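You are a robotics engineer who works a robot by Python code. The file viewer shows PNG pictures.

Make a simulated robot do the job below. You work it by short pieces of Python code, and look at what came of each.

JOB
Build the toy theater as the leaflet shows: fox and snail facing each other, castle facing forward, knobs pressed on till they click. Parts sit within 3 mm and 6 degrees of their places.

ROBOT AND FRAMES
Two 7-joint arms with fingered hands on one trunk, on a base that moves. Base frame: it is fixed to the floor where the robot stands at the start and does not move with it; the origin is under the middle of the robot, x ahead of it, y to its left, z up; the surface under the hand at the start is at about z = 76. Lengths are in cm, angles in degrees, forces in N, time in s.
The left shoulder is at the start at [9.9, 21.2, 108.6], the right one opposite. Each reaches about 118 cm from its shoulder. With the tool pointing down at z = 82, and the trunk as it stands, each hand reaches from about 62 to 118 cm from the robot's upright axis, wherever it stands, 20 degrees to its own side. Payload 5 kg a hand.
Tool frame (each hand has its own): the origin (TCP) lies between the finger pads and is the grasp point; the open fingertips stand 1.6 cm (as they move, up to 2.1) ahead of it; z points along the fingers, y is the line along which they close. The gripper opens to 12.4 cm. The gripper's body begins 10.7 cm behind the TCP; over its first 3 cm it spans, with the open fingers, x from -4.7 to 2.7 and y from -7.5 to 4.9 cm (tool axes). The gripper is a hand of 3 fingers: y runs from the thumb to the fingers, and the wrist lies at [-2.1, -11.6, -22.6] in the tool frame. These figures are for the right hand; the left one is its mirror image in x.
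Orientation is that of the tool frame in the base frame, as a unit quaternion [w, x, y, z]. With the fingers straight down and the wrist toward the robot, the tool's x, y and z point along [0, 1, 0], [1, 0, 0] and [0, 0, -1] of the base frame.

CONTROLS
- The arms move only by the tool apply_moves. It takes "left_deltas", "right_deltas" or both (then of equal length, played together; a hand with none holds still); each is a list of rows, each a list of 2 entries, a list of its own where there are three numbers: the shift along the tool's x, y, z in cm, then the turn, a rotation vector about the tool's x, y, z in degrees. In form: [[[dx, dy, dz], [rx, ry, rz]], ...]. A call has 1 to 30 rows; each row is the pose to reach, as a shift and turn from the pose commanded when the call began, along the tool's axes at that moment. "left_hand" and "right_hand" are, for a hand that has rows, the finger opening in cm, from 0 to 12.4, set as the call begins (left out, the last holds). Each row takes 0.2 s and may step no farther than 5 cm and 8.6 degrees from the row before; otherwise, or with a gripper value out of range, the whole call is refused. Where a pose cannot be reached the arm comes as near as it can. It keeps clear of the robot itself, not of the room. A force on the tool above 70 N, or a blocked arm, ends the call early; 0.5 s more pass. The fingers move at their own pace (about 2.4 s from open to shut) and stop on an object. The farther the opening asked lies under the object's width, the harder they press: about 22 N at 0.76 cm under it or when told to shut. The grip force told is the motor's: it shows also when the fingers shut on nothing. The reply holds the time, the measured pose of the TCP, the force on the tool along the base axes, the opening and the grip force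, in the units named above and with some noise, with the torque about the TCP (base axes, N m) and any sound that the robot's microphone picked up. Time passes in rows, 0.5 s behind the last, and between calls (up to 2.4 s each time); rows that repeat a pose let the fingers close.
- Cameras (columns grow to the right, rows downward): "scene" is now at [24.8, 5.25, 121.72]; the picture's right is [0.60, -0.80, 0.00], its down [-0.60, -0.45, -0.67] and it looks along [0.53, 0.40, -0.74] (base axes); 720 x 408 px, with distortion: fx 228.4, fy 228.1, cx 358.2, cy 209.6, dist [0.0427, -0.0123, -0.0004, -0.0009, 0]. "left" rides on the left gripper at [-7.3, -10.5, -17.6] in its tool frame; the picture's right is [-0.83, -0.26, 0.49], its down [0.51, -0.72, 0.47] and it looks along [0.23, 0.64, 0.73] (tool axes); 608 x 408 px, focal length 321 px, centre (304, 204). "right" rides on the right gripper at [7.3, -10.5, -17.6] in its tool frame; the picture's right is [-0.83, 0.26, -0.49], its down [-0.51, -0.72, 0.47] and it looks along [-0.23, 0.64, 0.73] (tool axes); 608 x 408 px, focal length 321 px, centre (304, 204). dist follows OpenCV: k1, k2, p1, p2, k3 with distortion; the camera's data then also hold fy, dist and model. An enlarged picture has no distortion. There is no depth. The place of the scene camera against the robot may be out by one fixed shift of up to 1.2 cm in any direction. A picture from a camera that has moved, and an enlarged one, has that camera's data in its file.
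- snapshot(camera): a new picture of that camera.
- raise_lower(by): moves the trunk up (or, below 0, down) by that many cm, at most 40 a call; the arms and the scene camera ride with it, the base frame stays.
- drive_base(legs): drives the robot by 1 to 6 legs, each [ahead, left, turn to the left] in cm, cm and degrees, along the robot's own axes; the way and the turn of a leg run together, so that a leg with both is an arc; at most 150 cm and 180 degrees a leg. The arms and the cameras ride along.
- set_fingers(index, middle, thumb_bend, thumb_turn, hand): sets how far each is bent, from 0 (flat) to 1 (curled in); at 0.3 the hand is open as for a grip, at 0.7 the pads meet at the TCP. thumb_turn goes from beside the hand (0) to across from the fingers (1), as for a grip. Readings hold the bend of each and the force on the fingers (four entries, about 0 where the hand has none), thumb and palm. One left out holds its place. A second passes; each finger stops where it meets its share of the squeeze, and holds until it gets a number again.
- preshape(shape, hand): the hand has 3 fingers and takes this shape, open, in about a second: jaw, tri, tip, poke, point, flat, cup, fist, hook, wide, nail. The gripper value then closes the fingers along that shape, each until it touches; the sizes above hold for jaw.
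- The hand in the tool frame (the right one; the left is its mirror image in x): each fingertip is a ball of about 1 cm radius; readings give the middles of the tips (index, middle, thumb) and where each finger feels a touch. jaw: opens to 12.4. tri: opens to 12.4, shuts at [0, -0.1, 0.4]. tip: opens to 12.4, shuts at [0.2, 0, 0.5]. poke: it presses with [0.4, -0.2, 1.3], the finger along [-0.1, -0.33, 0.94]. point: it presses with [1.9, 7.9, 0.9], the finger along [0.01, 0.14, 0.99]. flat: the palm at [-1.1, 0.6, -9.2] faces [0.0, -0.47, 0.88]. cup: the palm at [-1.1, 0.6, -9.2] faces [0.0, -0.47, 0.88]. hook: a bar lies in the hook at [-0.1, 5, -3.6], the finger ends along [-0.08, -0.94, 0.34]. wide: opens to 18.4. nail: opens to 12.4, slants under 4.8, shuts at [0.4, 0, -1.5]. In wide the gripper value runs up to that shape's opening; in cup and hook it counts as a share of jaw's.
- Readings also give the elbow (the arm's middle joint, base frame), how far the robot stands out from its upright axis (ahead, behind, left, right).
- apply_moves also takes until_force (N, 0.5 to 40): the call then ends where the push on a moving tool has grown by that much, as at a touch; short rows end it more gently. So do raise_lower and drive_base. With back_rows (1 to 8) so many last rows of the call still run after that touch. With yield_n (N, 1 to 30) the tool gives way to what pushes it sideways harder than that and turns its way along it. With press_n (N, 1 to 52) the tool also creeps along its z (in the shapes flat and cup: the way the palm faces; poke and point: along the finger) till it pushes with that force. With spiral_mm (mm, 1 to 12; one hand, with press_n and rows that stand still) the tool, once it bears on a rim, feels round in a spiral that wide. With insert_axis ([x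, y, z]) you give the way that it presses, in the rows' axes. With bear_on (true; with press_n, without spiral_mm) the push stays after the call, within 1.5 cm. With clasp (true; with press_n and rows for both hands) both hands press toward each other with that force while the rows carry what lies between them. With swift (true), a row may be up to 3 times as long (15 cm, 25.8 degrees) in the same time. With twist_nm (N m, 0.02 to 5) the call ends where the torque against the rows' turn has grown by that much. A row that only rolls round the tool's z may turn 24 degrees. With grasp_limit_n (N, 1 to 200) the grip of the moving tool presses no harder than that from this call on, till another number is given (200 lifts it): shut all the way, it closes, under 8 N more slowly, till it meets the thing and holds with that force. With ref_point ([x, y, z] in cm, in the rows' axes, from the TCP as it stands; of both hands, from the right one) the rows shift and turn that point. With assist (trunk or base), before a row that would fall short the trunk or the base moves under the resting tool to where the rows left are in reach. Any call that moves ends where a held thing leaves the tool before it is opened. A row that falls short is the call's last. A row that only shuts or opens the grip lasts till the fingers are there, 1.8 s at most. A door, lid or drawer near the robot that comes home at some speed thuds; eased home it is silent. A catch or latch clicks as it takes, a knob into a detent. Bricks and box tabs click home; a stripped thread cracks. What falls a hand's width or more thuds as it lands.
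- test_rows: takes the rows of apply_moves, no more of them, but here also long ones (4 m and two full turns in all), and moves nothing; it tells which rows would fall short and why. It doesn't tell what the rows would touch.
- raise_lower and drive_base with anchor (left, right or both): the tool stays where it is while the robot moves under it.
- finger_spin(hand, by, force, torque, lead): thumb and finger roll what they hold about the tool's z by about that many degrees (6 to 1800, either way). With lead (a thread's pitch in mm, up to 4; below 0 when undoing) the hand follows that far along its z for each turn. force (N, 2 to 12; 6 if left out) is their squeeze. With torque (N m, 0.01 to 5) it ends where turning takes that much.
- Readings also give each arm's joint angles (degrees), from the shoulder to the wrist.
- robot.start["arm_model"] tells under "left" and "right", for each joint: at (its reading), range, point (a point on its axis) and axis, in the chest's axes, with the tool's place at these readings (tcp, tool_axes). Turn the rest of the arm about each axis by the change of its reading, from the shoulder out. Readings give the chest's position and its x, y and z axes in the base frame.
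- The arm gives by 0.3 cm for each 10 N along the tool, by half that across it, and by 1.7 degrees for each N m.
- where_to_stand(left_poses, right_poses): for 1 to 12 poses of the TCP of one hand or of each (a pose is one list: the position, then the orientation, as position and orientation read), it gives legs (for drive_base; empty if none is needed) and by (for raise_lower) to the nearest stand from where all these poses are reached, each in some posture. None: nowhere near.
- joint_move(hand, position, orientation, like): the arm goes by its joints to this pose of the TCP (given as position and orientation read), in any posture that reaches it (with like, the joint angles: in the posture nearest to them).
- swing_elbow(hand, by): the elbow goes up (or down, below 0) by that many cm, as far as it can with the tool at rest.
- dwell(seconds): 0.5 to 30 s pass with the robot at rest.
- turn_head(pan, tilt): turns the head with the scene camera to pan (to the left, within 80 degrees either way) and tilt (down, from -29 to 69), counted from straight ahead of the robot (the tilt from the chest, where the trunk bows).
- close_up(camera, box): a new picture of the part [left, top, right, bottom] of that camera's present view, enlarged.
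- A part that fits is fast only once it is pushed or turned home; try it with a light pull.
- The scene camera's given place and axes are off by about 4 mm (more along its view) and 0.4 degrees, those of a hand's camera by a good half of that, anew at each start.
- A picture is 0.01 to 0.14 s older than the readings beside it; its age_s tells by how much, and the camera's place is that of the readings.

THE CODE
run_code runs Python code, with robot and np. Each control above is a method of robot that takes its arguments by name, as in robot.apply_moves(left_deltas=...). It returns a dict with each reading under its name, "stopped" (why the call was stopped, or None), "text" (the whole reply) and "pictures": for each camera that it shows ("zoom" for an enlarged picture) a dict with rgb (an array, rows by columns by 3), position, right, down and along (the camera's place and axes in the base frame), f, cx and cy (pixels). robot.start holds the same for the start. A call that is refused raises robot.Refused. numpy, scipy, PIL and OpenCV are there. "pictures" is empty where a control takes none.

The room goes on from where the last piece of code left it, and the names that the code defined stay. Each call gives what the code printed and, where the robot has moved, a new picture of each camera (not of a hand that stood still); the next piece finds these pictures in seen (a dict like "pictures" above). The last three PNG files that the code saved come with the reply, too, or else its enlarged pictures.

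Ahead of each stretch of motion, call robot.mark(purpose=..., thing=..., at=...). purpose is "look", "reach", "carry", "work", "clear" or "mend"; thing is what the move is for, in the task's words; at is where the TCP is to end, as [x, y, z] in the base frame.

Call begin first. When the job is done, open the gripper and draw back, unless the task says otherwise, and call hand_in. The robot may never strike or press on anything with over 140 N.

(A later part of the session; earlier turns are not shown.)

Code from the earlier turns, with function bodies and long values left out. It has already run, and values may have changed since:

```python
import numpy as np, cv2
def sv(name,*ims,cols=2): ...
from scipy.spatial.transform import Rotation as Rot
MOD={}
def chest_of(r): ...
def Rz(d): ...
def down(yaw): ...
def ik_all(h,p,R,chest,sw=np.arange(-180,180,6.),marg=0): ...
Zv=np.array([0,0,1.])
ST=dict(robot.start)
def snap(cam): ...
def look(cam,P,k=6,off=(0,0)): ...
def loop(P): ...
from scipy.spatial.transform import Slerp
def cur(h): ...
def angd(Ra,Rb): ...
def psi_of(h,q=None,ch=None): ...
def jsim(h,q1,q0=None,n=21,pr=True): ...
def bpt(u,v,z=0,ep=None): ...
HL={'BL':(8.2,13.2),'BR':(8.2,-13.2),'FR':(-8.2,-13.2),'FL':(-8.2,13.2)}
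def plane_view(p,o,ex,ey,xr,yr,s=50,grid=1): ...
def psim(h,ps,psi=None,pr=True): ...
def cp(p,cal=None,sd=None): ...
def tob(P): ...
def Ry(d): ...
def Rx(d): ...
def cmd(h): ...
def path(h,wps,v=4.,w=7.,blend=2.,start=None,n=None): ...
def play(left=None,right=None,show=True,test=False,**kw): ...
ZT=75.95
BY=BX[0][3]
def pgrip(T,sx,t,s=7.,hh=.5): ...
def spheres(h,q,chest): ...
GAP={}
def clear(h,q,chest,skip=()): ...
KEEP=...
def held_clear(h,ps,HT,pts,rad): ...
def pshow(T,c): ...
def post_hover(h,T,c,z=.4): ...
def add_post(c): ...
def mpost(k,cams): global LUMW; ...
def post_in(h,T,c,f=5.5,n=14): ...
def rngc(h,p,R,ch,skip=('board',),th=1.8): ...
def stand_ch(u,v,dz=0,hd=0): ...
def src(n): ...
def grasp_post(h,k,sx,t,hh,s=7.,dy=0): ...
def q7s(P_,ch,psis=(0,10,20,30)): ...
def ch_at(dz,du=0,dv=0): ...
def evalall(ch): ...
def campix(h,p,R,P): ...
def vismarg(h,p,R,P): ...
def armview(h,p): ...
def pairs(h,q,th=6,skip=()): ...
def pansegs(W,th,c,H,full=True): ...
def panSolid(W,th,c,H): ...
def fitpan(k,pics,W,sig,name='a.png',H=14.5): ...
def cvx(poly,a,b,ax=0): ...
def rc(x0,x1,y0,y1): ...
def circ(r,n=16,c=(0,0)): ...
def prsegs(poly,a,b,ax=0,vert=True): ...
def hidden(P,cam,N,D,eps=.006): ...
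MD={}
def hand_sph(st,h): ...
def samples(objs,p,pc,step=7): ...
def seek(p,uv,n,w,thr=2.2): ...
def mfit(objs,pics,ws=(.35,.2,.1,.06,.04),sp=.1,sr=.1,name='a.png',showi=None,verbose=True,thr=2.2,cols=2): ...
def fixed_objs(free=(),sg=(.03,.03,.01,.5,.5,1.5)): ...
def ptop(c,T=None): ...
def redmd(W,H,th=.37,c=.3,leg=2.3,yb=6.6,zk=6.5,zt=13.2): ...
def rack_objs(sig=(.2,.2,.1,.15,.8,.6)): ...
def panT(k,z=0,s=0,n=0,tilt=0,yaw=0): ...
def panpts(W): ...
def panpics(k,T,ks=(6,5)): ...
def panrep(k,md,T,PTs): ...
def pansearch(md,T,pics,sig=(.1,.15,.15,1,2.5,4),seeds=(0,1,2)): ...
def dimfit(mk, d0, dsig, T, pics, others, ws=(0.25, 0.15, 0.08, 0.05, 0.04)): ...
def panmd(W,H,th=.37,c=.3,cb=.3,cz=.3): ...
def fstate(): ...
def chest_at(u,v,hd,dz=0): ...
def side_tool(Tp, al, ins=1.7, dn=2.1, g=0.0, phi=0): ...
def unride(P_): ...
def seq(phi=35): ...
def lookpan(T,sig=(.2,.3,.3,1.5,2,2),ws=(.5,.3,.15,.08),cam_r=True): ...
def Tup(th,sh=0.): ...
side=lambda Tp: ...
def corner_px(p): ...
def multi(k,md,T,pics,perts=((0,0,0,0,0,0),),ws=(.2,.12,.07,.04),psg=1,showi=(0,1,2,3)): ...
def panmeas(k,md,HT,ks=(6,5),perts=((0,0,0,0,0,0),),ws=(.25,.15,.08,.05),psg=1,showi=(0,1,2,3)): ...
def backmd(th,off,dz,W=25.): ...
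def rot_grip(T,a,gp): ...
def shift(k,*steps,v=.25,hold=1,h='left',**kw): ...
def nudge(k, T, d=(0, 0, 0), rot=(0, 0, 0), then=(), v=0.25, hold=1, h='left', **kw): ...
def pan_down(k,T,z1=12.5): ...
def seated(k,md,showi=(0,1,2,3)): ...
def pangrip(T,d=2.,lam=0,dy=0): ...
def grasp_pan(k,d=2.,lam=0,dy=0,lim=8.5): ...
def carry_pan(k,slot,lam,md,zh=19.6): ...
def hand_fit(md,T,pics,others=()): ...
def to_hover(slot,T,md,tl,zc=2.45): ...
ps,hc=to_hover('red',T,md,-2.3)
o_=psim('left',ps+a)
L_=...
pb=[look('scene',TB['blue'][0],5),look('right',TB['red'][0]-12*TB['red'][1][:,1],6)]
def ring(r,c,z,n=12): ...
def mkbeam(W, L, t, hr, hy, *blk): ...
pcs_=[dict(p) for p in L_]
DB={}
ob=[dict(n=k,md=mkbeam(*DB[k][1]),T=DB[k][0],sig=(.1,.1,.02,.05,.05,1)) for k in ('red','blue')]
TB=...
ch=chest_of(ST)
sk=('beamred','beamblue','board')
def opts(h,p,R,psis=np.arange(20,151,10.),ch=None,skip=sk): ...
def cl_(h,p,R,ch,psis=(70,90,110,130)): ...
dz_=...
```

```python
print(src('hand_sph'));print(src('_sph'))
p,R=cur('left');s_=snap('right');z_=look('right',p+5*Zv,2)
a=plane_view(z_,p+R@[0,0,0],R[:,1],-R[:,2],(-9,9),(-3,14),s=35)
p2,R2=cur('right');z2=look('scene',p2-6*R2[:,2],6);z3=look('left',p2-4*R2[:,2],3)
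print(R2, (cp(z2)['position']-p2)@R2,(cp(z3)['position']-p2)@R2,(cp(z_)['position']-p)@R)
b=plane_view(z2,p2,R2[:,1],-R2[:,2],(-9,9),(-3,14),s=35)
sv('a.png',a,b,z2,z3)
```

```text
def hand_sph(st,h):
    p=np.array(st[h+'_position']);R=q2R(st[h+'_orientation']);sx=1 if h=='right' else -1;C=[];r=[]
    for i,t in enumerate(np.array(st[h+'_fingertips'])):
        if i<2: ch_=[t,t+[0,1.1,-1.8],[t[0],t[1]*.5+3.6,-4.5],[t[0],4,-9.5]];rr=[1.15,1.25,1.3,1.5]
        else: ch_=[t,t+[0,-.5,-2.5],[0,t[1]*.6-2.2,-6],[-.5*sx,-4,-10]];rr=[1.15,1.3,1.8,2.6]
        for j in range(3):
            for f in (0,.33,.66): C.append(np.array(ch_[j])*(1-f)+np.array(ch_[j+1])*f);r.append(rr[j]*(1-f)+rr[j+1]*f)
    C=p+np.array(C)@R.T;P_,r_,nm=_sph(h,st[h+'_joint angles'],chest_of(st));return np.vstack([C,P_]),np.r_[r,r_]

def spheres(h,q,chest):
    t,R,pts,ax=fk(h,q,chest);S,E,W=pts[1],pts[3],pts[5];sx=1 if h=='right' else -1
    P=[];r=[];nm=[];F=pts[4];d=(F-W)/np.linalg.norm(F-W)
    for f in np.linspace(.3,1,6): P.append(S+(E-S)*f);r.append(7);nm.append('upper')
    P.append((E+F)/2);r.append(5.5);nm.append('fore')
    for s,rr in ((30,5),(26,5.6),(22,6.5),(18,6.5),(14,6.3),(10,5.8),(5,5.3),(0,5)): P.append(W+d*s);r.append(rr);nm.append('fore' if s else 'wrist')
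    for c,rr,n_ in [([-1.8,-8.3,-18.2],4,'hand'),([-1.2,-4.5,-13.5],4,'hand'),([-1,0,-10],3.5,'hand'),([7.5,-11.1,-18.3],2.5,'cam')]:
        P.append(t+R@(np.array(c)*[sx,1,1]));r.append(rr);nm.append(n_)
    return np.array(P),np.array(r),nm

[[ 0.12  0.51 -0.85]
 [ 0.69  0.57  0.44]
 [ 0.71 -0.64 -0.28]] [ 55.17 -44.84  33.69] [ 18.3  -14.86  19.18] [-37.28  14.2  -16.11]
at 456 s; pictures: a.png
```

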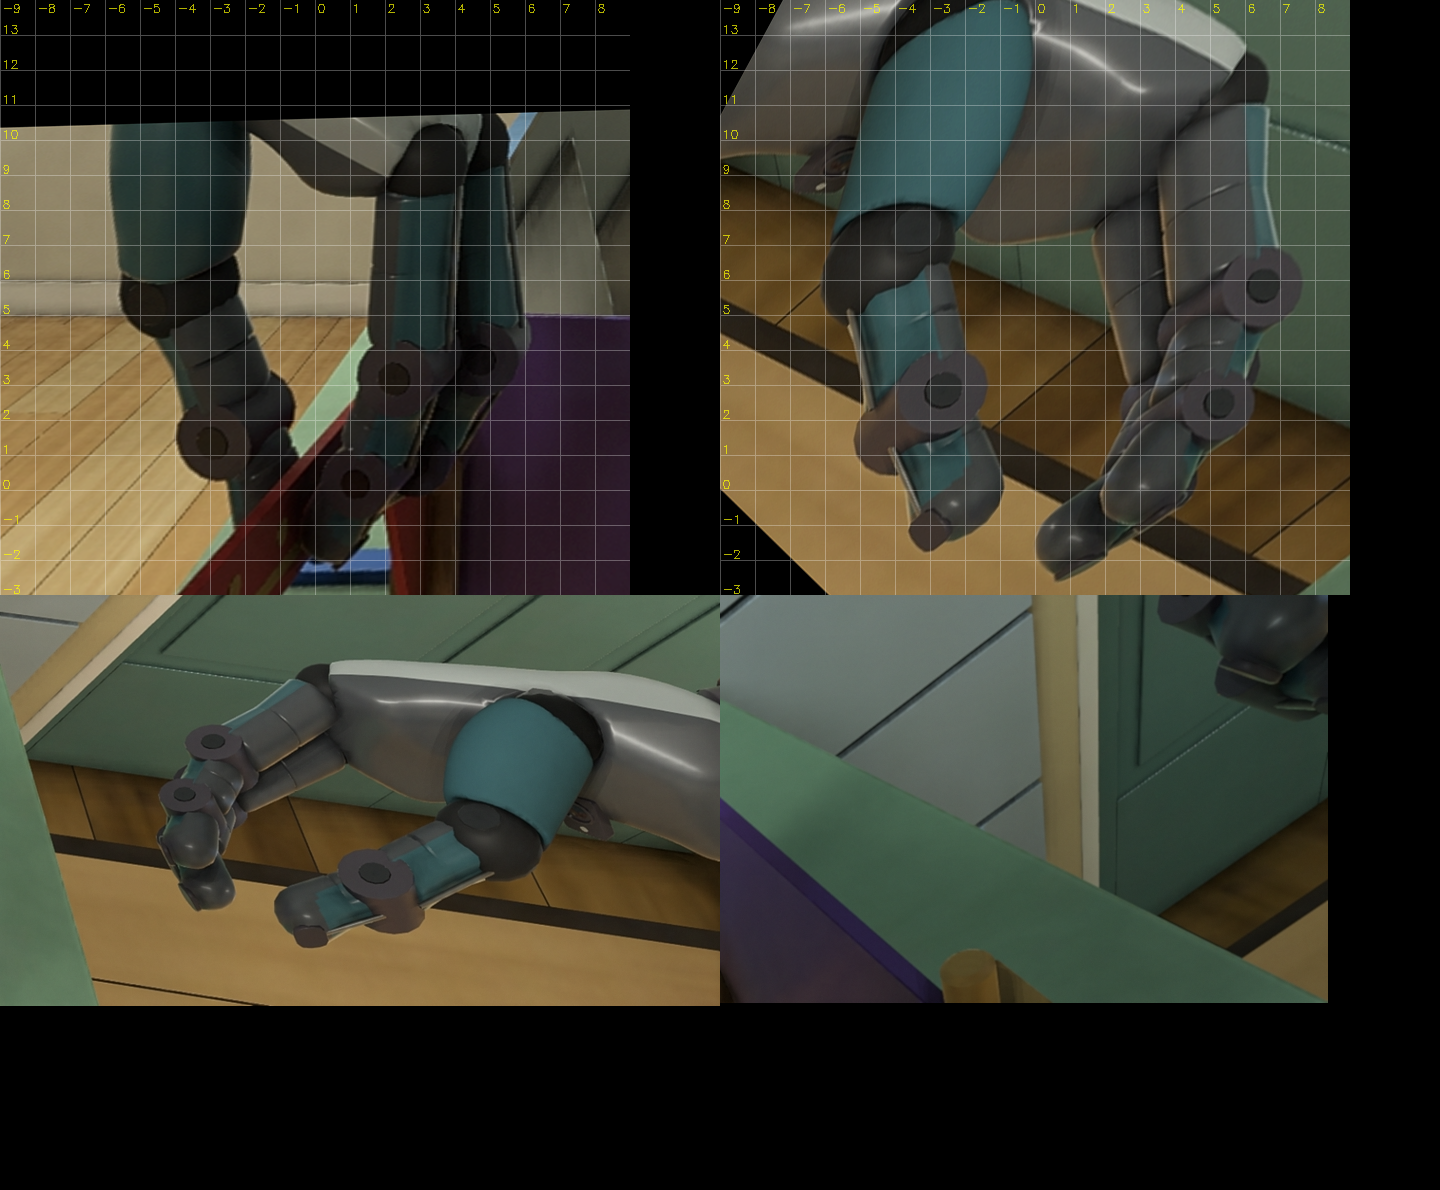

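```python
print(MOD['right']['rng'].tolist())
yr=np.degrees(np.arctan2(TB['red'][1][1,1],TB['red'][1][0,1]));yb=np.degrees(np.arctan2(TB['blue'][1][1,1],TB['blue'][1][0,1]));print(yr,yb,TB['red'][0],TB['blue'][0])
GAP['right']=3.4
for nm,p,R in [('red pick',TB['red'][0]+1.6*Zv,down(yr-90)),('red up',TB['red'][0]+26*Zv,down(yr-90)),('red place',bpt(-8.2,0,19),down(BY-180)),('red place0',bpt(-8.2,0,19),down(BY)),('blue up',TB['blue'][0]+26*Zv,down(yb+90)),('blue pick',TB['blue'][0]+0*Zv,down(yb+90)),('blue place',bpt(8.2,0,16),down(BY-180)),('blue place0',bpt(8.2,0,16),down(BY))]:
    print(nm)
    for a,b,c in opts('right',p,R,psis=np.array([80,100,110,120,130.])): print('   ',a,b,c)
GAP.clear()
```

```text
[[-66.0, 170.0], [-23.0, 147.0], [-147.0, 147.0], [2.0, 144.0], [-164.0, 164.0], [-115.0, 115.0], [-172.0, 172.0]]
24.131491635974665 23.84999150488898 [54.42 17.92 75.95] [48.83 28.82 75.95]
red pick
    100 (3.0, 'wrist-leaf') [81, 9, -119, 95, -106, 99, 9]
    110 (3.0, 'wrist-leaf') [87, 5, -126, 95, -99, 91, 11]
    120 (3.0, 'wrist-leaf') [92, 0, -134, 95, -93, 84, 12]
    120 (3.0, 'wrist-leaf') [92, 0, -134, 95, 87, -84, -168]
    130 (3.0, 'wrist-leaf') [97, -5, -141, 95, -87, 76, 12]
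    130 (3.0, 'wrist-leaf') [97, -5, -141, 95, 93, -76, -168]
red up
    100 (5.2, 'tip-postFL') [98, 14, -106, 112, -88, 111, 13]
    100 (5.2, 'tip-postFL') [98, 14, -106, 112, 92, -111, -167]
    110 (5.2, 'tip-postFL') [105, 11, -114, 112, -83, 102, 12]
    110 (5.2, 'tip-postFL') [105, 11, -114, 112, 97, -102, -168]
    120 (5.2, 'tip-postFL') [113, 7, -121, 112, -78, 94, 11]
    120 (5.2, 'tip-postFL') [113, 7, -121, 112, 102, -94, -169]
    130 (5.2, 'tip-postFL') [119, 3, -128, 112, -73, 86, 9]
red place
    80 (1.9, 'tip-red') [67, 52, -76, 120, -75, 99, 78]
    80 (1.9, 'tip-red') [67, 52, -76, 120, 105, -99, -102]
    100 (1.9, 'tip-red') [94, 51, -108, 120, -66, 82, 72]
    100 (1.9, 'tip-red') [94, 51, -108, 120, 114, -82, -108]
    110 (1.9, 'tip-red') [105, 48, -122, 120, -61, 74, 68]
    110 (1.9, 'tip-red') [105, 48, -122, 120, 119, -74, -112]
    120 (1.9, 'tip-red') [115, 43, -135, 120, -55, 67, 63]
    120 (1.9, 'tip-red') [115, 43, -135, 120, 125, -67, -117]
red place0
blue up
    80 (3.4, 'tip-leaf') [79, 30, -87, 117, 72, -55, 1]
    100 (3.4, 'tip-leaf') [98, 28, -107, 117, 78, -38, 7]
    110 (3.4, 'tip-leaf') [106, 25, -117, 117, 80, -29, 10]
    120 (3.4, 'tip-leaf') [114, 20, -125, 117, -99, 21, -166]
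    120 (3.4, 'tip-leaf') [114, 20, -125, 117, 81, -21, 14]
    130 (3.4, 'tip-leaf') [121, 15, -133, 117, -99, 12, -161]
    130 (3.4, 'tip-leaf') [121, 15, -133, 117, 81, -12, 19]
blue pick
    80 (-0.3, 'fore-L') [63, 26, -97, 99, 61, -38, -10]
    100 (1.1, 'fore-L') [79, 22, -117, 99, 61, -24, 5]
    110 (1.7, 'fore-L') [85, 18, -126, 99, -123, 18, -164]
    110 (1.7, 'fore-L') [85, 18, -126, 99, 57, -18, 16]
    120 (2.4, 'fore-L') [91, 13, -134, 99, -137, 12, -144]
    120 (2.4, 'fore-L') [91, 13, -134, 99, 43, -12, 36]
    130 (3.0, 'fore-postFL') [96, 8, -142, 99, 7, -8, 79]
blue place
    80 (0.2, 'fing-back') [72, 43, -77, 93, -77, 106, 61]
    80 (0.2, 'fing-back') [72, 43, -77, 93, 103, -106, -119]
    100 (0.2, 'fing-back') [90, 43, -104, 93, -65, 91, 56]
    100 (0.2, 'fing-back') [90, 43, -104, 93, 115, -91, -124]
    110 (0.2, 'fing-back') [99, 40, -117, 93, -58, 85, 52]
    110 (0.2, 'fing-back') [99, 40, -117, 93, 122, -85, -128]
    120 (0.2, 'fing-back') [107, 37, -129, 93, -51, 79, 48]
    120 (0.2, 'fing-back') [107, 37, -129, 93, 129, -79, -132]
    130 (0.2, 'fing-back') [113, 32, -139, 93, -43, 73, 43]
    130 (0.2, 'fing-back') [113, 32, -139, 93, 137, -73, -137]
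blue place0
    80 (0.2, 'fing-back') [56, 58, -71, 128, -153, 81, -101]
    80 (0.2, 'fing-back') [56, 58, -71, 128, 27, -81, 79]
    100 (0.2, 'fing-back') [89, 58, -109, 128, -150, 72, -84]
    100 (0.2, 'fing-back') [89, 58, -109, 128, 30, -72, 96]
    110 (0.2, 'fing-back') [103, 54, -126, 128, -149, 67, -76]
    110 (0.2, 'fing-back') [103, 54, -126, 128, 31, -67, 104]
    120 (0.2, 'fing-back') [113, 48, -139, 128, -149, 62, -67]
    120 (0.2, 'fing-back') [113, 48, -139, 128, 31, -62, 113]
at 456 s; pictures: none, as the robot has not moved
```

```python
GAP['right']=3.2
def pl(yaw,pitch=0,roll=0): return down(yaw)@Ry(pitch)@Rx(roll)
for pit,rol,dy in [(0,0,0),(5,0,0),(-5,0,0),(0,4,0),(0,-4,0),(0,0,-4),(10,0,0),(-10,0,0)]:
    R=pl(yr-90+dy,pit,rol);print((pit,rol,dy),'z',R[:,2])
    for z in (1.6,12,24):
        print('    ',z,[(int(psi),clear('right',q,ch,sk)[0],int(q[5]),int(q[6])) for psi,q in ik_all('right',TB['red'][0]+z*Zv,R,ch,sw=np.array([90,100,110,120,130.]),marg=0) if q[1]<90 and q[5]<0])
GAP.clear()
```

```text
(0, 0, 0) z [ 0.  0. -1.]
     1.6 [(100, 3.0, -98, -170), (110, 3.0, -91, -169), (120, 3.0, -83, -168), (130, 3.0, -75, -168)]
     12 [(90, 3.1, -112, -170), (100, 3.1, -104, -168), (110, 3.1, -95, -167), (120, 3.1, -87, -167), (130, 3.1, -79, -168)]
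     24 [(100, 4.3, -109, -167), (110, 4.3, -101, -167), (120, 4.3, -92, -168), (130, 4.3, -84, -170)]
(5, 0, 0) z [ 0.08  0.04 -1.  ]
     1.6 [(90, 2.4, -106, -169), (100, 2.8, -99, -165), (110, 2.8, -91, -163), (120, 2.8, -84, -162), (130, 2.8, -76, -161)]
     12 [(90, 2.8, -112, -166), (100, 2.8, -104, -163), (110, 2.8, -96, -162), (120, 2.8, -88, -161), (130, 2.8, -79, -162)]
     24 [(100, 4.3, -110, -162), (110, 4.3, -101, -162), (120, 4.3, -93, -163), (130, 4.3, -84, -164)]
(-5, 0, 0) z [-0.08 -0.04 -1.  ]
     1.6 []
     12 []
     24 [(100, 4.2, -109, -171)]
(0, 4, 0) z [-0.03  0.06 -1.  ]
     1.6 [(100, 2.5, -95, -170), (110, 2.5, -87, -169), (120, 2.5, -79, -167), (130, 2.5, -72, -167)]
     12 [(90, 2.5, -108, -170), (100, 2.5, -100, -168), (110, 2.5, -92, -167), (120, 2.5, -84, -167), (130, 2.5, -75, -167)]
     24 [(100, 4.2, -106, -167), (110, 4.2, -97, -167), (120, 4.2, -89, -168), (130, 4.2, -80, -170)]
(0, -4, 0) z [ 0.03 -0.06 -1.  ]
     1.6 [(100, 1.6, -102, -171), (110, 1.6, -94, -169), (120, 1.7, -87, -168), (130, 1.7, -79, -169)]
     12 [(100, 3.5, -107, -168), (110, 3.5, -99, -167), (120, 3.5, -91, -167), (130, 3.5, -83, -168)]
     24 [(100, 4.3, -113, -166), (110, 4.3, -105, -167), (120, 4.3, -96, -168), (130, 4.3, -88, -170)]
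(0, 0, -4) z [ 0.  0. -1.]
     1.6 [(90, 2.9, -105, -170), (100, 2.9, -98, -168), (110, 2.9, -90, -167), (120, 2.9, -83, -166), (130, 2.9, -75, -166)]
     12 [(90, 3.2, -111, -167), (100, 3.2, -103, -165), (110, 3.2, -95, -165), (120, 3.2, -87, -165), (130, 3.2, -79, -166)]
     24 [(100, 4.1, -109, -164), (110, 4.1, -101, -164), (120, 4.1, -92, -166), (130, 4.1, -84, -168)]
(10, 0, 0) z [ 0.16  0.07 -0.98]
     1.6 [(90, 1.8, -107, -164), (100, 2.6, -99, -161), (110, 2.6, -92, -158), (120, 2.6, -84, -156), (130, 2.6, -77, -155)]
     12 [(90, 2.6, -113, -162), (100, 2.6, -105, -159), (110, 2.6, -97, -157), (120, 2.6, -89, -156), (130, 2.6, -80, -155)]
     24 [(100, 4.3, -111, -158), (110, 4.3, -102, -157), (120, 4.3, -94, -157), (130, 4.3, -85, -158)]
(-10, 0, 0) z [-0.16 -0.07 -0.98]
     1.6 []
     12 []
     24 []
at 456 s; pictures: none, as the robot has not moved
```

```python
KN={'K1':np.array([88,33,ZT]),'K2':np.array([79,27.5,ZT]),'K3':np.array([87,10,ZT]),'K4':np.array([9,79,ZT])}
PTS=[bpt(u,v*1.1,z) for (u,v) in HL.values() for z in (16.9,21)]
Rr0=pl(yr-90,5,0)
rposes=[(TB['red'][0]+z*Zv,Rr0,115) for z in (1.6,12,26)]+[(bpt(-8.2,0,21),pl(BY-180,5),110)]+[(TB['blue'][0]+z*Zv,down(yb+90),115) for z in (0,12,26)]+[(bpt(8.2,0,19),down(BY-180),110),(bpt(8.2,10,24),down(160),110)]
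RS=[]
for p_,R_,psi in rposes:
    q=[q for _,q in ik_all('right',p_,R_,ch,sw=np.array([float(psi)])) if q[1]<90 and q[5]<0][0];RS.append(spheres('right',q,ch))
def apart(Pl,rl): return min((np.linalg.norm(Pl[:,None]-P[None],axis=2)-rl[:,None]-r[None]).min() for P,r,_ in RS)
res=[]
for x,y,z in [(79,29,98),(80,34,96),(82,33,92),(84,33,96),(80,30,92),(84,36,100)]:
  for yw in (-110,-95,-80,-65):
    for rol in (0,-10,-20):
        R=pl(yw,0,rol);p=np.array([x,y,z],float);m,zz=vismarg('left',p,R,PTS)
        for psi,q in ik_all('left',p,R,ch,sw=np.array([94.]),marg=8):
            if q[1]<90 and q[5]<0:
                Pl,rl,_=spheres('left',q,ch);res.append((round(m.min()),(x,y,z),yw,rol,clear('left',q,ch),round(apart(Pl,rl),1),np.round(q).astype(int).tolist()))
res.sort(key=lambda r:-r[0])
for r_ in res[:14]: print(r_)
```

```text
(2, (79, 29, 98), -95, -20, (2.5, 'wrist-wall'), np.float64(6.1), [85, 18, -95, 46, 145, -84, -104])
(-19, (80, 34, 96), -110, -10, (-1.7, 'wrist-wall'), np.float64(-1.4), [85, 7, -95, 25, 131, -100, -120])
(-19, (80, 34, 96), -95, -20, (-0.3, 'wrist-wall'), np.float64(2.1), [83, 12, -95, 29, 144, -93, -112])
(-25, (79, 29, 98), -110, -10, (1.1, 'wrist-wall'), np.float64(2.8), [87, 12, -96, 43, 133, -93, -111])
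(-25, (79, 29, 98), -110, -20, (-1.1, 'wrist-wall'), np.float64(-1.4), [85, 7, -96, 28, 141, -102, -117])
(-36, (79, 29, 98), -95, -10, (4.0, 'wrist-wall'), np.float64(7.6), [87, 19, -96, 54, 135, -79, -98])
(-38, (79, 29, 98), -80, -20, (6.9, 'wrist-wall'), np.float64(11.1), [85, 26, -95, 60, 145, -67, -94])
(-45, (79, 29, 98), -110, 0, (3.6, 'wrist-wall'), np.float64(5.2), [89, 15, -96, 53, 125, -86, -104])
(-48, (84, 36, 100), -95, -10, (-3.2, 'wrist-wall'), np.float64(-1.7), [88, 5, -95, 18, 136, -96, -112])
(-52, (84, 36, 100), -80, -20, (-0.3, 'wrist-wall'), np.float64(5.1), [86, 16, -94, 34, 148, -82, -101])
(-56, (84, 36, 100), -110, 0, (-3.7, 'wrist-wall'), np.float64(-2.9), [89, 1, -95, 18, 124, -100, -121])
(-64, (80, 34, 96), -95, -10, (1.2, 'wrist-wall'), np.float64(5.3), [86, 16, -95, 42, 135, -85, -105])
(-64, (80, 30, 92), -110, -10, (-0.2, 'wrist-wall'), np.float64(-2.5), [83, 6, -96, 28, 132, -95, -119])
(-68, (80, 30, 92), -95, -20, (1.2, 'wrist-wall'), np.float64(1.3), [81, 11, -95, 32, 144, -89, -111])
at 456 s; pictures: none, as the robot has not moved
```

```python
z=look('scene',KN['K4']+1.5*Zv,6);sv('a.png',z,KEEP['knobR'],KEEP['knobS'])
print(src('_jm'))
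p,R=cur('left');R4=down(88);p4=KN['K4']+9*Zv;sl=Slerp([0,1],Rot.from_matrix([R,R4]))
w=[(p+2.5*Zv,R,1.5),(p+[0,1,7.5],R),(np.array([46,22,108.]),sl(.3).as_matrix()),(np.array([26,48,107.]),sl(.65).as_matrix()),(np.array([12,72,95.]),sl(.95).as_matrix()),(p4,R4,2.5)]
ps=path('left',w,v=4.7,w=7.5,blend=3.,start=(p,R));o_=psim('left',ps);print(len(ps));print([x[2] for x in o_]);print(play(left=ps[:30],test=True))
```

```text
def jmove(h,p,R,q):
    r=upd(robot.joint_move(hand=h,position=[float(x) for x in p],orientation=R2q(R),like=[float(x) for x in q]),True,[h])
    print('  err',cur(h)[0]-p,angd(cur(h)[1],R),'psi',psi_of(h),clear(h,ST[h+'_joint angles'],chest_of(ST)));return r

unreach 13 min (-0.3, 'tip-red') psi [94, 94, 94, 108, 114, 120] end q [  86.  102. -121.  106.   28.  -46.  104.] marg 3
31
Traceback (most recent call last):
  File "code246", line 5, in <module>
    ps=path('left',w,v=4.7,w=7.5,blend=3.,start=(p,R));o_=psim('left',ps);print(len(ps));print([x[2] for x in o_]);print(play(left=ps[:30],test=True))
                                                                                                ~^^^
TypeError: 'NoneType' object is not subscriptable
at 456 s; pictures: a.png
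```

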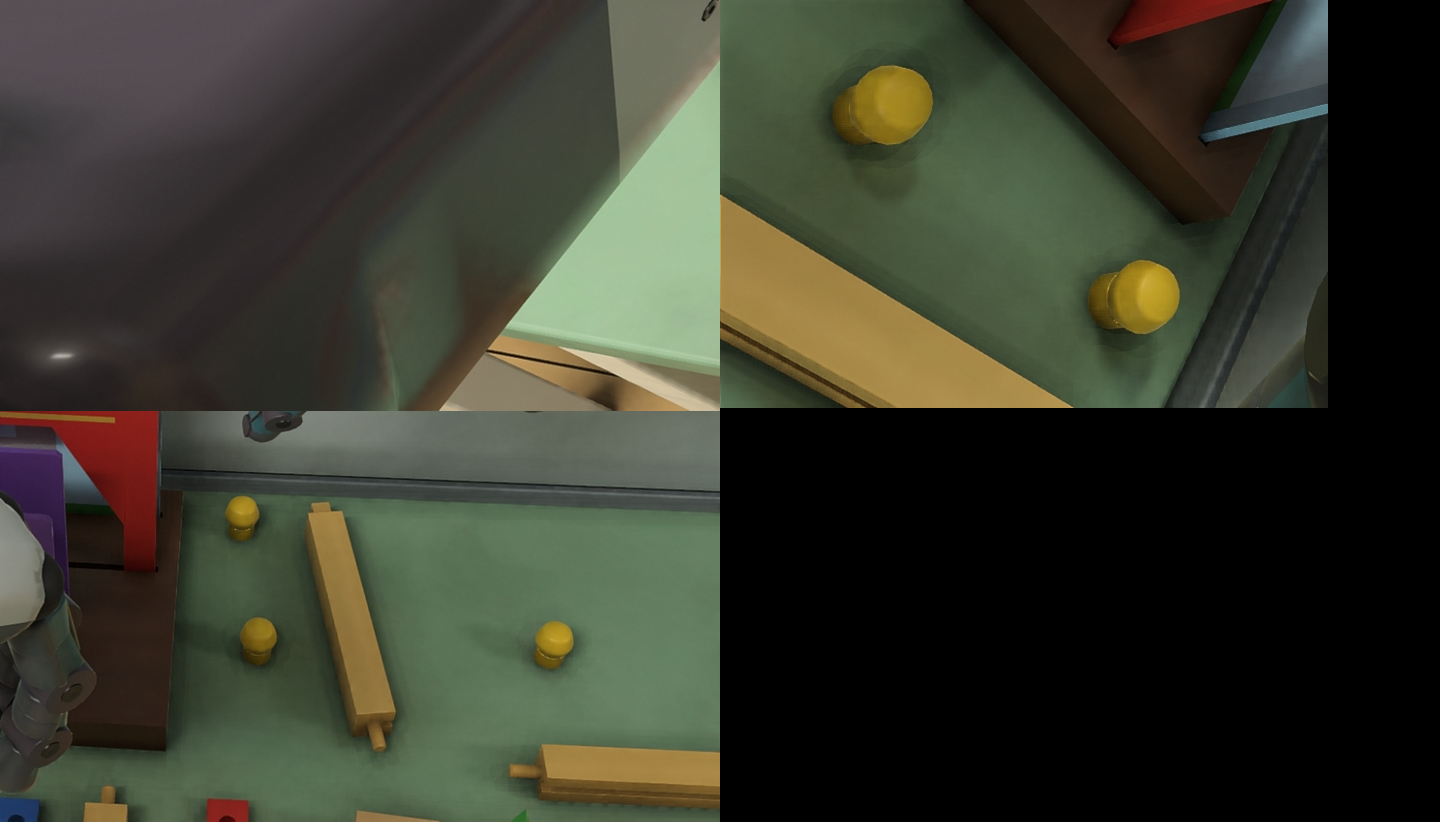

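```python
p,R=cur('left');Y4=62;R4=down(Y4);p4=KN['K4']+9*Zv
w=[(p+2.5*Zv,R,1.5),(p+[0,1,8],R),(np.array([55,22,109.]),down(20)),(np.array([44,50,110.]),down(32)),(np.array([24,70,106.]),down(50)),(np.array([11,78,93.]),R4),(p4,R4,2.5)]
ps=path('left',w,v=4.8,w=7.5,blend=3.,start=(p,R));o_=psim('left',ps);print(len(ps));print([x and x[2] for x in o_]);print(play(left=ps[1:31],test=True))
```

```text
unreach 0 min (-0.3, 'tip-red') psi [94, 94, 94, 94, 94, 94, 94, 94, 100, 106, 106] end q [ 117.  113. -139.  102.   41.  -33.   54.] marg 4
31
[(-0.3, 'tip-red'), (-0.2, 'tip-red'), (0.8, 'tip-red'), (3.2, 'tip-red'), (5.6, 'tip-red'), (6.5, 'tip-postFL'), (6.7, 'tip-postFL'), (8.5, 'tip-postFL'), (11.6, 'tip-postFL'), (14.4, 'tip-leaf'), (10.7, 'tip-leaf'), (7.7, 'tip-leaf'), (6.5, 'tip-leaf'), (6.1, 'tip-leaf'), (5.8, 'tip-leaf'), (5.5, 'tip-leaf'), (4.9, 'tip-leaf'), (5.4, 'tip-leaf'), (7.0, 'tip-leaf'), (9.2, 'tip-leaf'), (11.3, 'tip-leaf'), (13.1, 'tip-leaf'), (14.6, 'tip-leaf'), (15.6, 'tip-leaf'), (16.8, 'tip-leaf'), (17.5, 'tip-leaf'), (17.8, 'tip-leaf'), (17.5, 'tip-leaf'), (17.1, 'tip-leaf'), (15.9, 'hand-table'), (15.5, 'hand-table')]
every row is in reach
left fingertips at the last pose, as now bent (base frame): [[9.8, 79.2, 84.6], [7.6, 80.2, 84.6], [8.0, 77.7, 84.7]]
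at 456 s; pictures: scene
```

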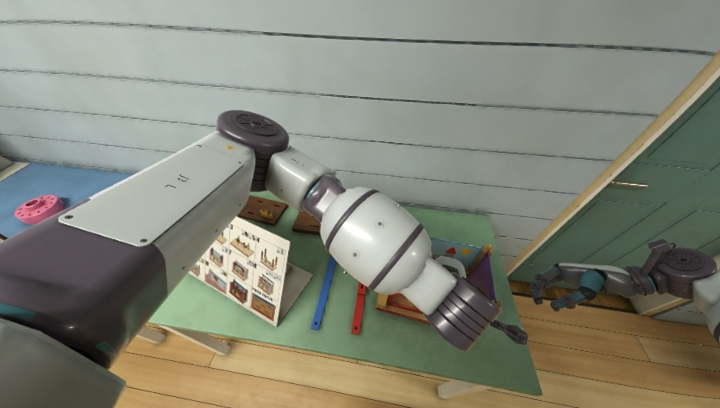

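```python
robot.mark(purpose='clear',thing='red front frame',at=list(map(float,p+[0,1,8])))
r=play(left=[(p,R)]*3+ps[:5],left_hand=1.8)
robot.mark(purpose='reach',thing='knob',at=list(map(float,KN['K4']+2.2*Zv)))
r=play(left=ps[5:],left_hand=3.8)
sv('a.png',look('left',KN['K4']+1.5*Zv,4),look('scene',KN['K4']+1.5*Zv,6),look('scene',bpt(0,0,10),4),look('scene',TB['red'][0]+[0,5,0],5))
```

```text
t 459.7 None {}
  left p [56.56, 1.12, 102.71] F [0.5, -0.7, 1.2] gap 1.6 err [-0.09 -0.1  -0.01] 0.6 psi 95 (5.6, 'tip-red') [  94   13 -107  133   39  -95  113]
t 465.5 None {}
  left p [8.66, 78.83, 85.15] F [-0.3, 0.1, -0.7] gap 3.58 err [-0.34 -0.17  0.2 ] 0.4 psi 113 (15.5, 'hand-table') [ 107  110 -135  102   37  -30   63]
at 465 s; pictures: scene, left, a.png
```

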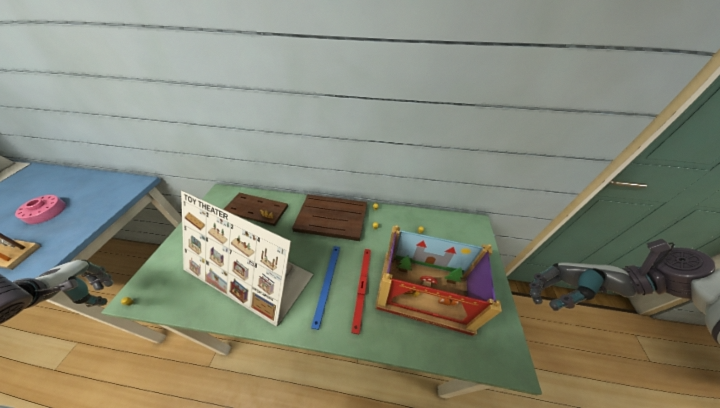

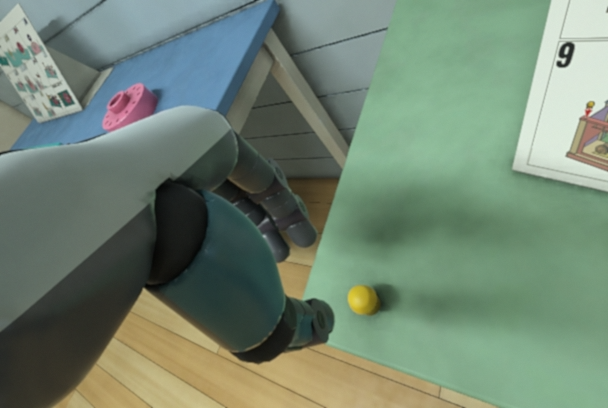

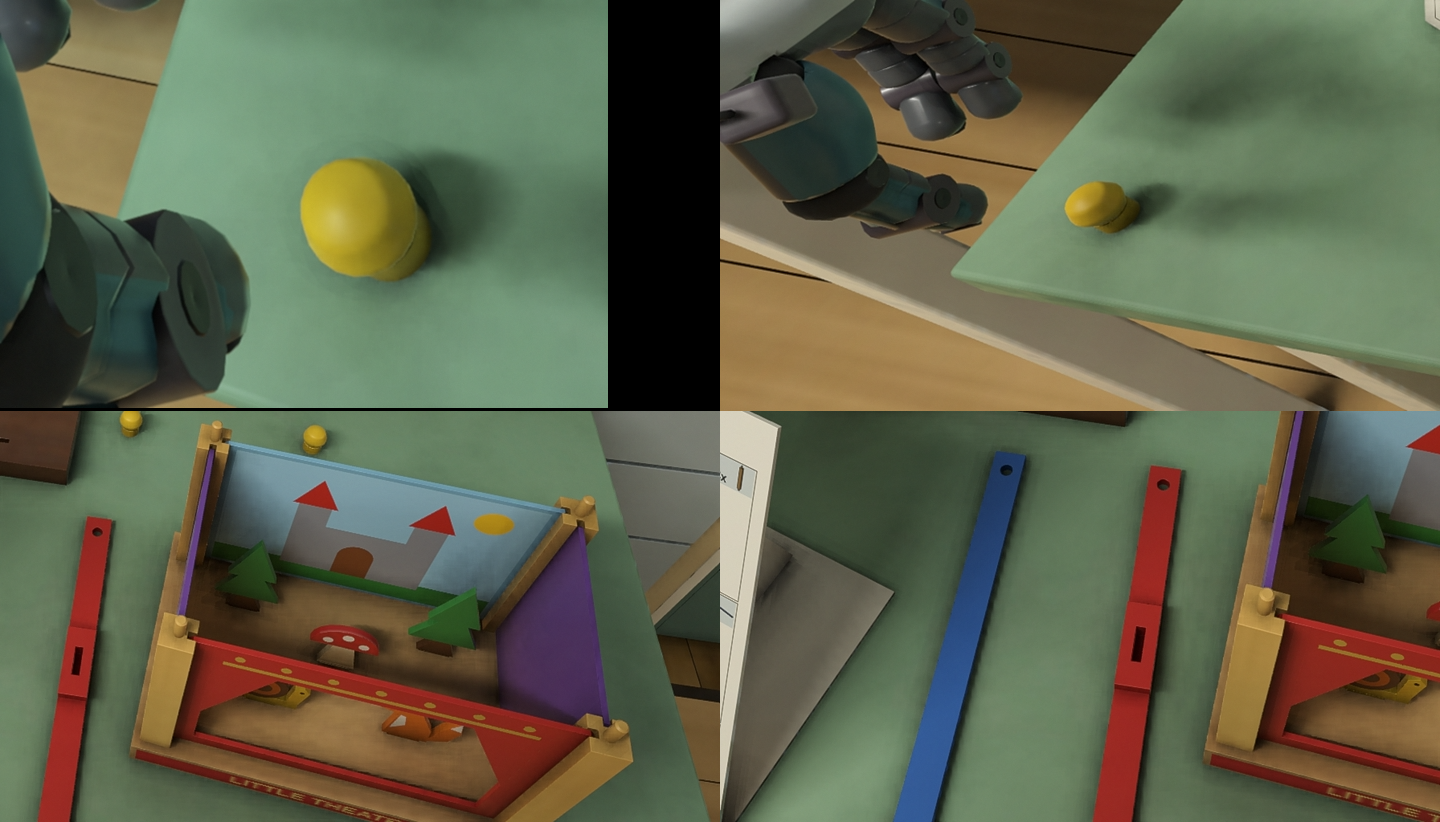

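```python
KEEP['k4']=[look('left',KN['K4']+1.5*Zv,6),look('scene',KN['K4']+1.5*Zv,6)]
KEEP['kR']=[look('right',KN[k]+1.5*Zv,6) for k in ('K1','K2','K3')];KEEP['kS']=[look('scene',(KN['K1']+KN['K2']+KN['K3'])/3,6)]
ch=chest_of(ST);print(ch[0])
pU=TB['red'][0]+27*Zv+[-1,1,0];RU=pl(yr-90,5,0)
for psi in (105,115,122):
    q1=[q for _,q in ik_all('right',pU,RU,ch,sw=np.array([float(psi)])) if q[1]<90 and q[5]<0][0];print(psi,np.round(q1));o=jsim('right',q1);print([x[1] for x in o[::2]])
sv('a.png',*KEEP['kR'],*KEEP['kS'])
```

```text
[ 13.    -5.59 137.92]
105 [ 102.   11. -110.  114.   92. -108. -162.]
min (-3.5, 'fing-R') [[70.4, -26.2, 94.4], [62.4, -14.0, 90.4], [57.5, -0.4, 90.7], [53.9, 11.4, 94.2], [51.5, 18.3, 98.6], [53.4, 18.9, 102.9]]
[(10.5, 'tip-R'), (3.1, 'tip-R'), (-3.5, 'fing-R'), (-1.2, 'hand-postBR'), (-0.9, 'tip-red'), (-1.3, 'tip-red'), (-1.9, 'fing-postFL'), (1.7, 'fing-postFL'), (4.9, 'tip-postFL'), (5.6, 'tip-postFL'), (6.5, 'tip-postFL')]
115 [ 109.    7. -117.  114.   97.  -99. -163.]
min (-2.9, 'hand-R') [[70.4, -26.2, 94.4], [62.7, -12.3, 90.7], [57.1, 2.9, 91.9], [52.3, 14.9, 95.8], [49.5, 20.5, 99.4], [53.4, 18.9, 102.9]]
[(10.5, 'tip-R'), (2.4, 'tip-R'), (-2.9, 'hand-R'), (-0.8, 'hand-postBR'), (-0.2, 'tip-red'), (-1.4, 'tip-postFL'), (1.0, 'fing-postFL'), (5.1, 'fing-postFL'), (7.6, 'fing-postFL'), (7.1, 'tip-postFL'), (6.5, 'tip-postFL')]
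122 [ 114.    5. -122.  114.  101.  -93. -164.]
min (-3.5, 'hand-R') [[70.4, -26.2, 94.4], [62.8, -11.0, 90.9], [56.6, 5.4, 92.7], [50.9, 17.4, 97.0], [47.9, 21.9, 99.9], [53.4, 18.9, 102.9]]
[(10.5, 'tip-R'), (1.9, 'tip-R'), (-3.5, 'hand-R'), (-0.5, 'hand-postBR'), (0.2, 'tip-red'), (-0.9, 'fing-postFL'), (3.7, 'fing-postFL'), (7.6, 'fing-postFL'), (9.4, 'fing-postFL'), (8.1, 'tip-postFL'), (6.5, 'tip-postFL')]
at 465 s; pictures: a.png
```

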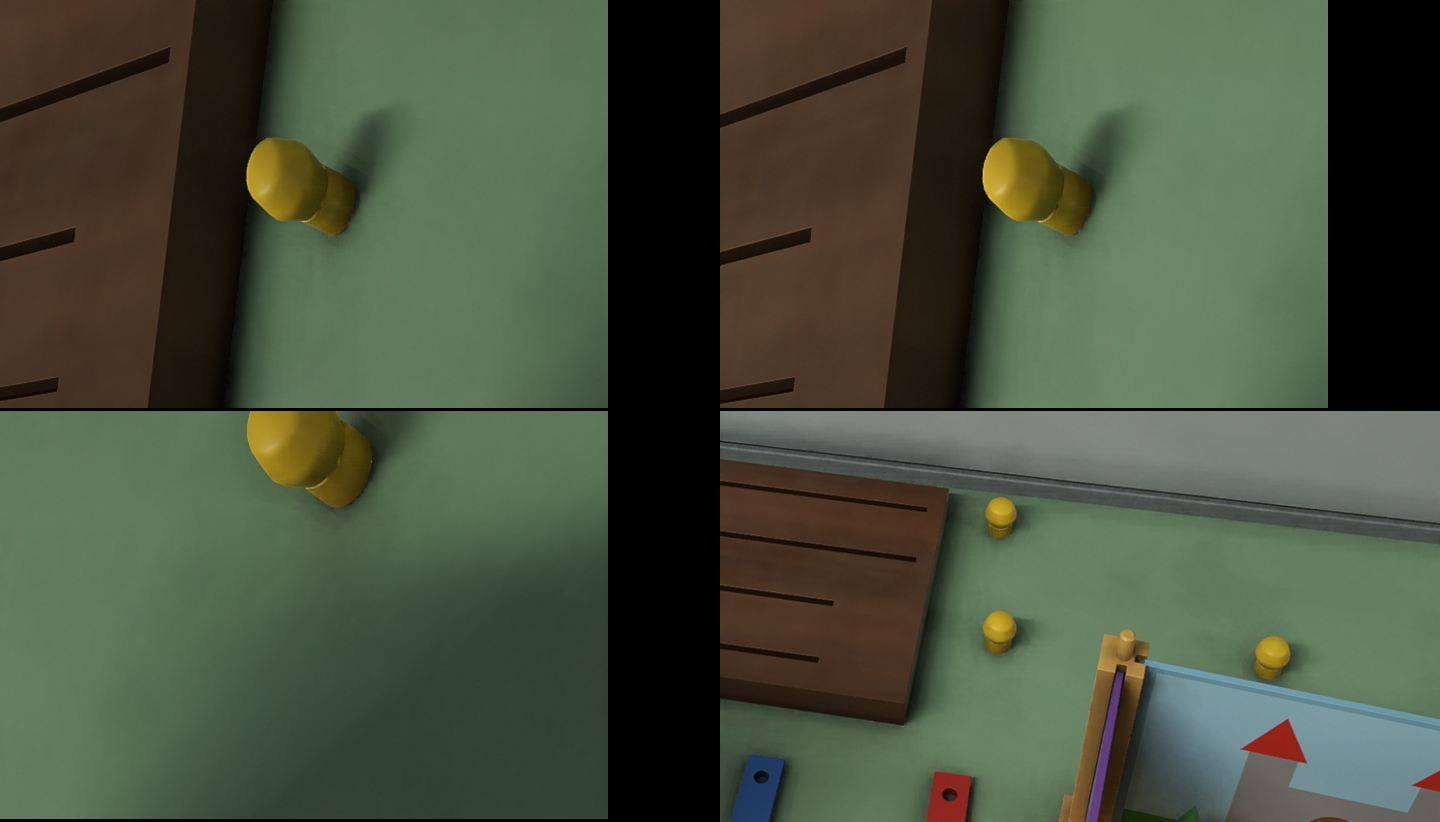

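```python
res=[]
for pv in [(70,-22,108),(66,-18,110),(68,-12,112),(64,-8,114),(72,-16,112),(62,0,116)]:
  for yw in (130,160,190,220):
    for psi in (105,115):
        s=[q for _,q in ik_all('right',np.array(pv,float),pl(yw,3),ch,sw=np.array([float(psi)]),marg=6) if q[1]<90 and q[5]<0]
        if not s: continue
        o=jsim('right',s[0],pr=False,n=15);res.append((min(x[1] for x in o),pv,yw,psi,np.round(s[0]).astype(int).tolist(),min(x[0][2] for x in o)))
res.sort(key=lambda r:-r[0][0])
for r_ in res[:40:2]: print(r_)
```

```text
((1.9, 'tip-R'), (70, -22, 108), 160, 105, [129, 76, -136, 111, 128, -85, -106], np.float64(94.4))
((1.2, 'tip-R'), (66, -18, 110), 160, 105, [132, 74, -137, 118, 129, -81, -100], np.float64(94.4))
((1.0, 'tip-R'), (72, -16, 112), 160, 105, [125, 69, -128, 108, 132, -85, -102], np.float64(94.4))
((0.9, 'tip-R'), (68, -12, 112), 130, 105, [136, 73, -139, 118, 132, -64, -75], np.float64(94.4))
((0.7, 'tip-postFR'), (70, -22, 108), 220, 105, [118, 68, -124, 118, 109, -105, -144], np.float64(94.4))
((0.5, 'tip-R'), (66, -18, 110), 190, 105, [123, 68, -127, 118, 124, -94, -118], np.float64(94.4))
((0.5, 'tip-R'), (62, 0, 116), 160, 105, [120, 55, -117, 117, 136, -73, -84], np.float64(94.4))
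((0.3, 'fing-R'), (62, 0, 116), 190, 115, [127, 45, -126, 114, 140, -82, -110], np.float64(94.4))
((0.2, 'tip-R'), (62, 0, 116), 130, 115, [139, 57, -140, 123, 140, -50, -68], np.float64(94.4))
((0.0, 'tip-R'), (62, 0, 116), 190, 105, [117, 49, -113, 114, 134, -88, -104], np.float64(94.4))
((-0.1, 'tip-R'), (64, -8, 114), 220, 115, [128, 48, -129, 119, 126, -94, -133], np.float64(94.4))
((-0.2, 'tip-R'), (72, -16, 112), 220, 105, [118, 60, -120, 113, 115, -107, -141], np.float64(94.4))
((-0.3, 'tip-R'), (62, 0, 116), 220, 105, [115, 43, -110, 115, 127, -100, -123], np.float64(94.4))
((-0.4, 'tip-R'), (72, -16, 112), 220, 115, [130, 55, -136, 113, 119, -99, -145], np.float64(94.4))
((-0.6, 'tip-R'), (68, -12, 112), 220, 105, [116, 57, -117, 117, 118, -104, -135], np.float64(94.4))
((-1.1, 'tip-R'), (68, -12, 112), 190, 115, [130, 56, -136, 113, 132, -87, -121], np.float64(94.4))
at 465 s; pictures: none, as the robot has not moved
```

```python
p,R=cmd('right');sl=Slerp([0,1],Rot.from_matrix([R,down(150)]));print(angd(R,down(150)),[round(angd(R,down(y))) for y in (30,60,90,120)])
w=[(p+[1,0,8],sl(.25).as_matrix()),(np.array([68,-17,107.]),sl(.7).as_matrix()),(np.array([65,-7,108.]),down(170)),(np.array([59,8,106.]),pl(240,4)),(pU,RU)]
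ps=path('right',w,v=4.5,w=8.3,blend=3.);o_=psim('right',ps);print(len(ps));print([(int(x[0]),x[2][0],np.round(x[1]).astype(int).tolist()) if x else None for x in o_[::2]]);print(play(right=ps[::2]+[ps[-1]],test=True))
```

```text
140.31951157703034 [74, 82, 98, 118]
unreach 0 min (5.5, 'tip-postFL') psi [93, 89, 83, 77, 71, 65, 63, 63, 75, 85, 93, 97, 99] end q [  97.   12. -105.  114.   89. -113. -162.] marg 1
37
[(93, 10.6, [-2, 73, -11, 91, 127, -76, 11]), (91, 10.4, [3, 74, -13, 91, 127, -80, 3]), (87, 10.8, [10, 74, -15, 91, 127, -86, -8]), (83, 10.3, [17, 72, -18, 94, 125, -90, -18]), (79, 9.0, [23, 70, -21, 97, 123, -93, -28]), (75, 8.5, [28, 68, -23, 101, 120, -95, -37]), (71, 8.7, [32, 66, -24, 105, 117, -98, -46]), (67, 9.1, [36, 62, -26, 108, 115, -102, -55]), (63, 9.5, [40, 57, -28, 111, 112, -107, -64]), (63, 10.4, [46, 55, -34, 114, 110, -108, -75]), (63, 11.2, [51, 52, -41, 115, 109, -111, -85]), (67, 10.7, [61, 48, -54, 114, 109, -114, -94]), (75, 10.2, [73, 44, -70, 113, 110, -113, -104]), (81, 9.8, [82, 38, -82, 112, 109, -114, -114]), (89, 7.8, [90, 31, -93, 112, 108, -112, -126]), (93, 6.3, [93, 25, -98, 112, 104, -113, -137]), (97, 5.5, [96, 18, -103, 113, 99, -112, -148]), (99, 5.9, [97, 14, -105, 113, 92, -112, -158]), (99, 6.5, [97, 12, -105, 114, 89, -113, -162])]
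right hand would fall short: row 13, 14, 15, 16, 17, 18, 19, 20 (row 13: joint 6, 7 at its end (1 is at the shoulder); short by 0.9 cm and 81.0 degrees; another posture of the arm reaches the last pose; with assist the robot looks for a place from which the rows are in reach)
right fingertips at the last pose, as now bent (base frame): [[54.9, 17.2, 102.4], [52.9, 16.2, 102.2], [52.3, 21.1, 102.6]]
at 465 s; pictures: scene
```

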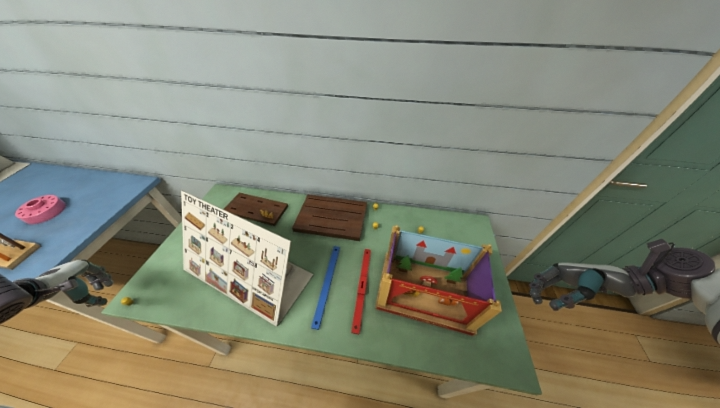

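```python
qU=[q for _,q in ik_all('right',pU,RU,ch,sw=np.array([116.])) if q[1]<90 and q[5]<0][0];res=[]
for pv in [(72,-24,108),(70,-20,112),(68,-14,112),(72,-26,114),(66,-8,112)]:
  for yw,f in ((100,.4),(100,.7),(120,.7),(120,1),(150,.7),(150,1)):
    Rv=Slerp([0,1],Rot.from_matrix([R,down(yw)]))(f).as_matrix();pv_=np.array(pv,float)
    ps=path('right',[(p+[.5,0,6],Slerp([0,1],Rot.from_matrix([R,Rv]))(.3).as_matrix()),(pv_,Rv)],v=4.5,w=8.3,blend=3.);o_=psim('right',ps,pr=False)
    if any(x is None for x in o_): continue
    o=jsim('right',qU,q0=o_[-1][1],pr=False,n=15);res.append((min(x[1] for x in o),min(x[2] for x in o_),pv,yw,f,len(ps),int(o_[-1][0]),np.round(o_[-1][1]).astype(int).tolist()))
res.sort(key=lambda r:-r[0][0])
for r_ in res[:22]: print(r_)
```

```text
((6.5, 'tip-postFL'), (10.3, 'tip-R'), (70, -20, 112), 150, 0.7, 15, 71, [36, 69, -23, 105, 121, -102, -48])
((6.5, 'tip-postFL'), (9.1, 'tip-postFR'), (68, -14, 112), 120, 1, 18, 73, [27, 73, -14, 122, 110, -83, -55])
((6.5, 'tip-postFL'), (9.0, 'tip-postFR'), (68, -14, 112), 150, 0.7, 15, 71, [44, 66, -32, 108, 121, -97, -43])
((6.5, 'tip-postFL'), (8.7, 'tip-postFR'), (68, -14, 112), 150, 1, 20, 67, [41, 65, -25, 116, 113, -102, -76])
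((6.5, 'tip-postFL'), (10.4, 'tip-R'), (72, -26, 114), 150, 0.7, 15, 73, [32, 73, -17, 101, 124, -106, -53])
((6.5, 'tip-postFL'), (8.1, 'tip-R'), (66, -8, 112), 100, 0.7, 12, 75, [37, 72, -27, 122, 105, -73, -6])
((6.5, 'tip-postFL'), (8.0, 'tip-R'), (66, -8, 112), 120, 0.7, 13, 73, [43, 69, -32, 117, 112, -80, -20])
((6.5, 'tip-postFL'), (8.1, 'tip-R'), (66, -8, 112), 120, 1, 18, 69, [38, 67, -24, 124, 105, -82, -47])
((6.5, 'tip-postFL'), (8.0, 'tip-R'), (66, -8, 112), 150, 0.7, 15, 71, [51, 63, -41, 110, 120, -92, -38])
((6.5, 'tip-postFL'), (7.8, 'tip-postFR'), (66, -8, 112), 150, 1, 20, 63, [46, 58, -30, 118, 111, -101, -68])
((6.4, 'tip-postFL'), (10.0, 'tip-postFR'), (70, -20, 112), 150, 1, 20, 75, [38, 74, -25, 113, 117, -100, -85])
((6.3, 'tip-postFL'), (10.2, 'tip-R'), (72, -26, 114), 150, 1, 20, 77, [30, 78, -15, 110, 120, -104, -91])
((6.1, 'tip-postFL'), (9.2, 'tip-R'), (68, -14, 112), 120, 0.7, 13, 75, [33, 73, -22, 115, 115, -83, -27])
((5.4, 'tip-postBR'), (10.3, 'tip-R'), (72, -24, 108), 150, 0.7, 15, 73, [30, 69, -20, 100, 119, -103, -55])
((5.4, 'tip-postFL'), (10.4, 'tip-R'), (70, -20, 112), 120, 0.7, 13, 77, [20, 76, -10, 111, 118, -86, -34])
((5.3, 'tip-postFL'), (7.9, 'tip-R'), (66, -8, 112), 100, 0.4, 10, 77, [34, 73, -28, 117, 113, -73, 16])
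((4.9, 'tip-postFL'), (9.3, 'tip-R'), (68, -14, 112), 100, 0.7, 12, 81, [25, 79, -17, 119, 112, -72, -15])
((4.7, 'tip-postFL'), (10.2, 'tip-R'), (72, -24, 108), 150, 1, 20, 77, [28, 75, -19, 109, 114, -101, -92])
((4.2, 'tip-postFL'), (9.2, 'tip-R'), (68, -14, 112), 100, 0.4, 9, 81, [23, 77, -18, 113, 118, -75, 7])
((3.9, 'tip-postFL'), (10.3, 'tip-postFR'), (70, -20, 112), 120, 1, 18, 89, [16, 87, -11, 118, 121, -74, -69])
((3.8, 'tip-postFL'), (10.5, 'tip-R'), (72, -26, 114), 100, 0.7, 12, 81, [-17, 80, 29, 111, 118, -81, -29])
((2.8, 'tip-postFL'), (10.5, 'tip-R'), (72, -24, 108), 120, 0.7, 13, 85, [15, 80, -12, 106, 121, -82, -44])
at 465 s; pictures: none, as the robot has not moved
```

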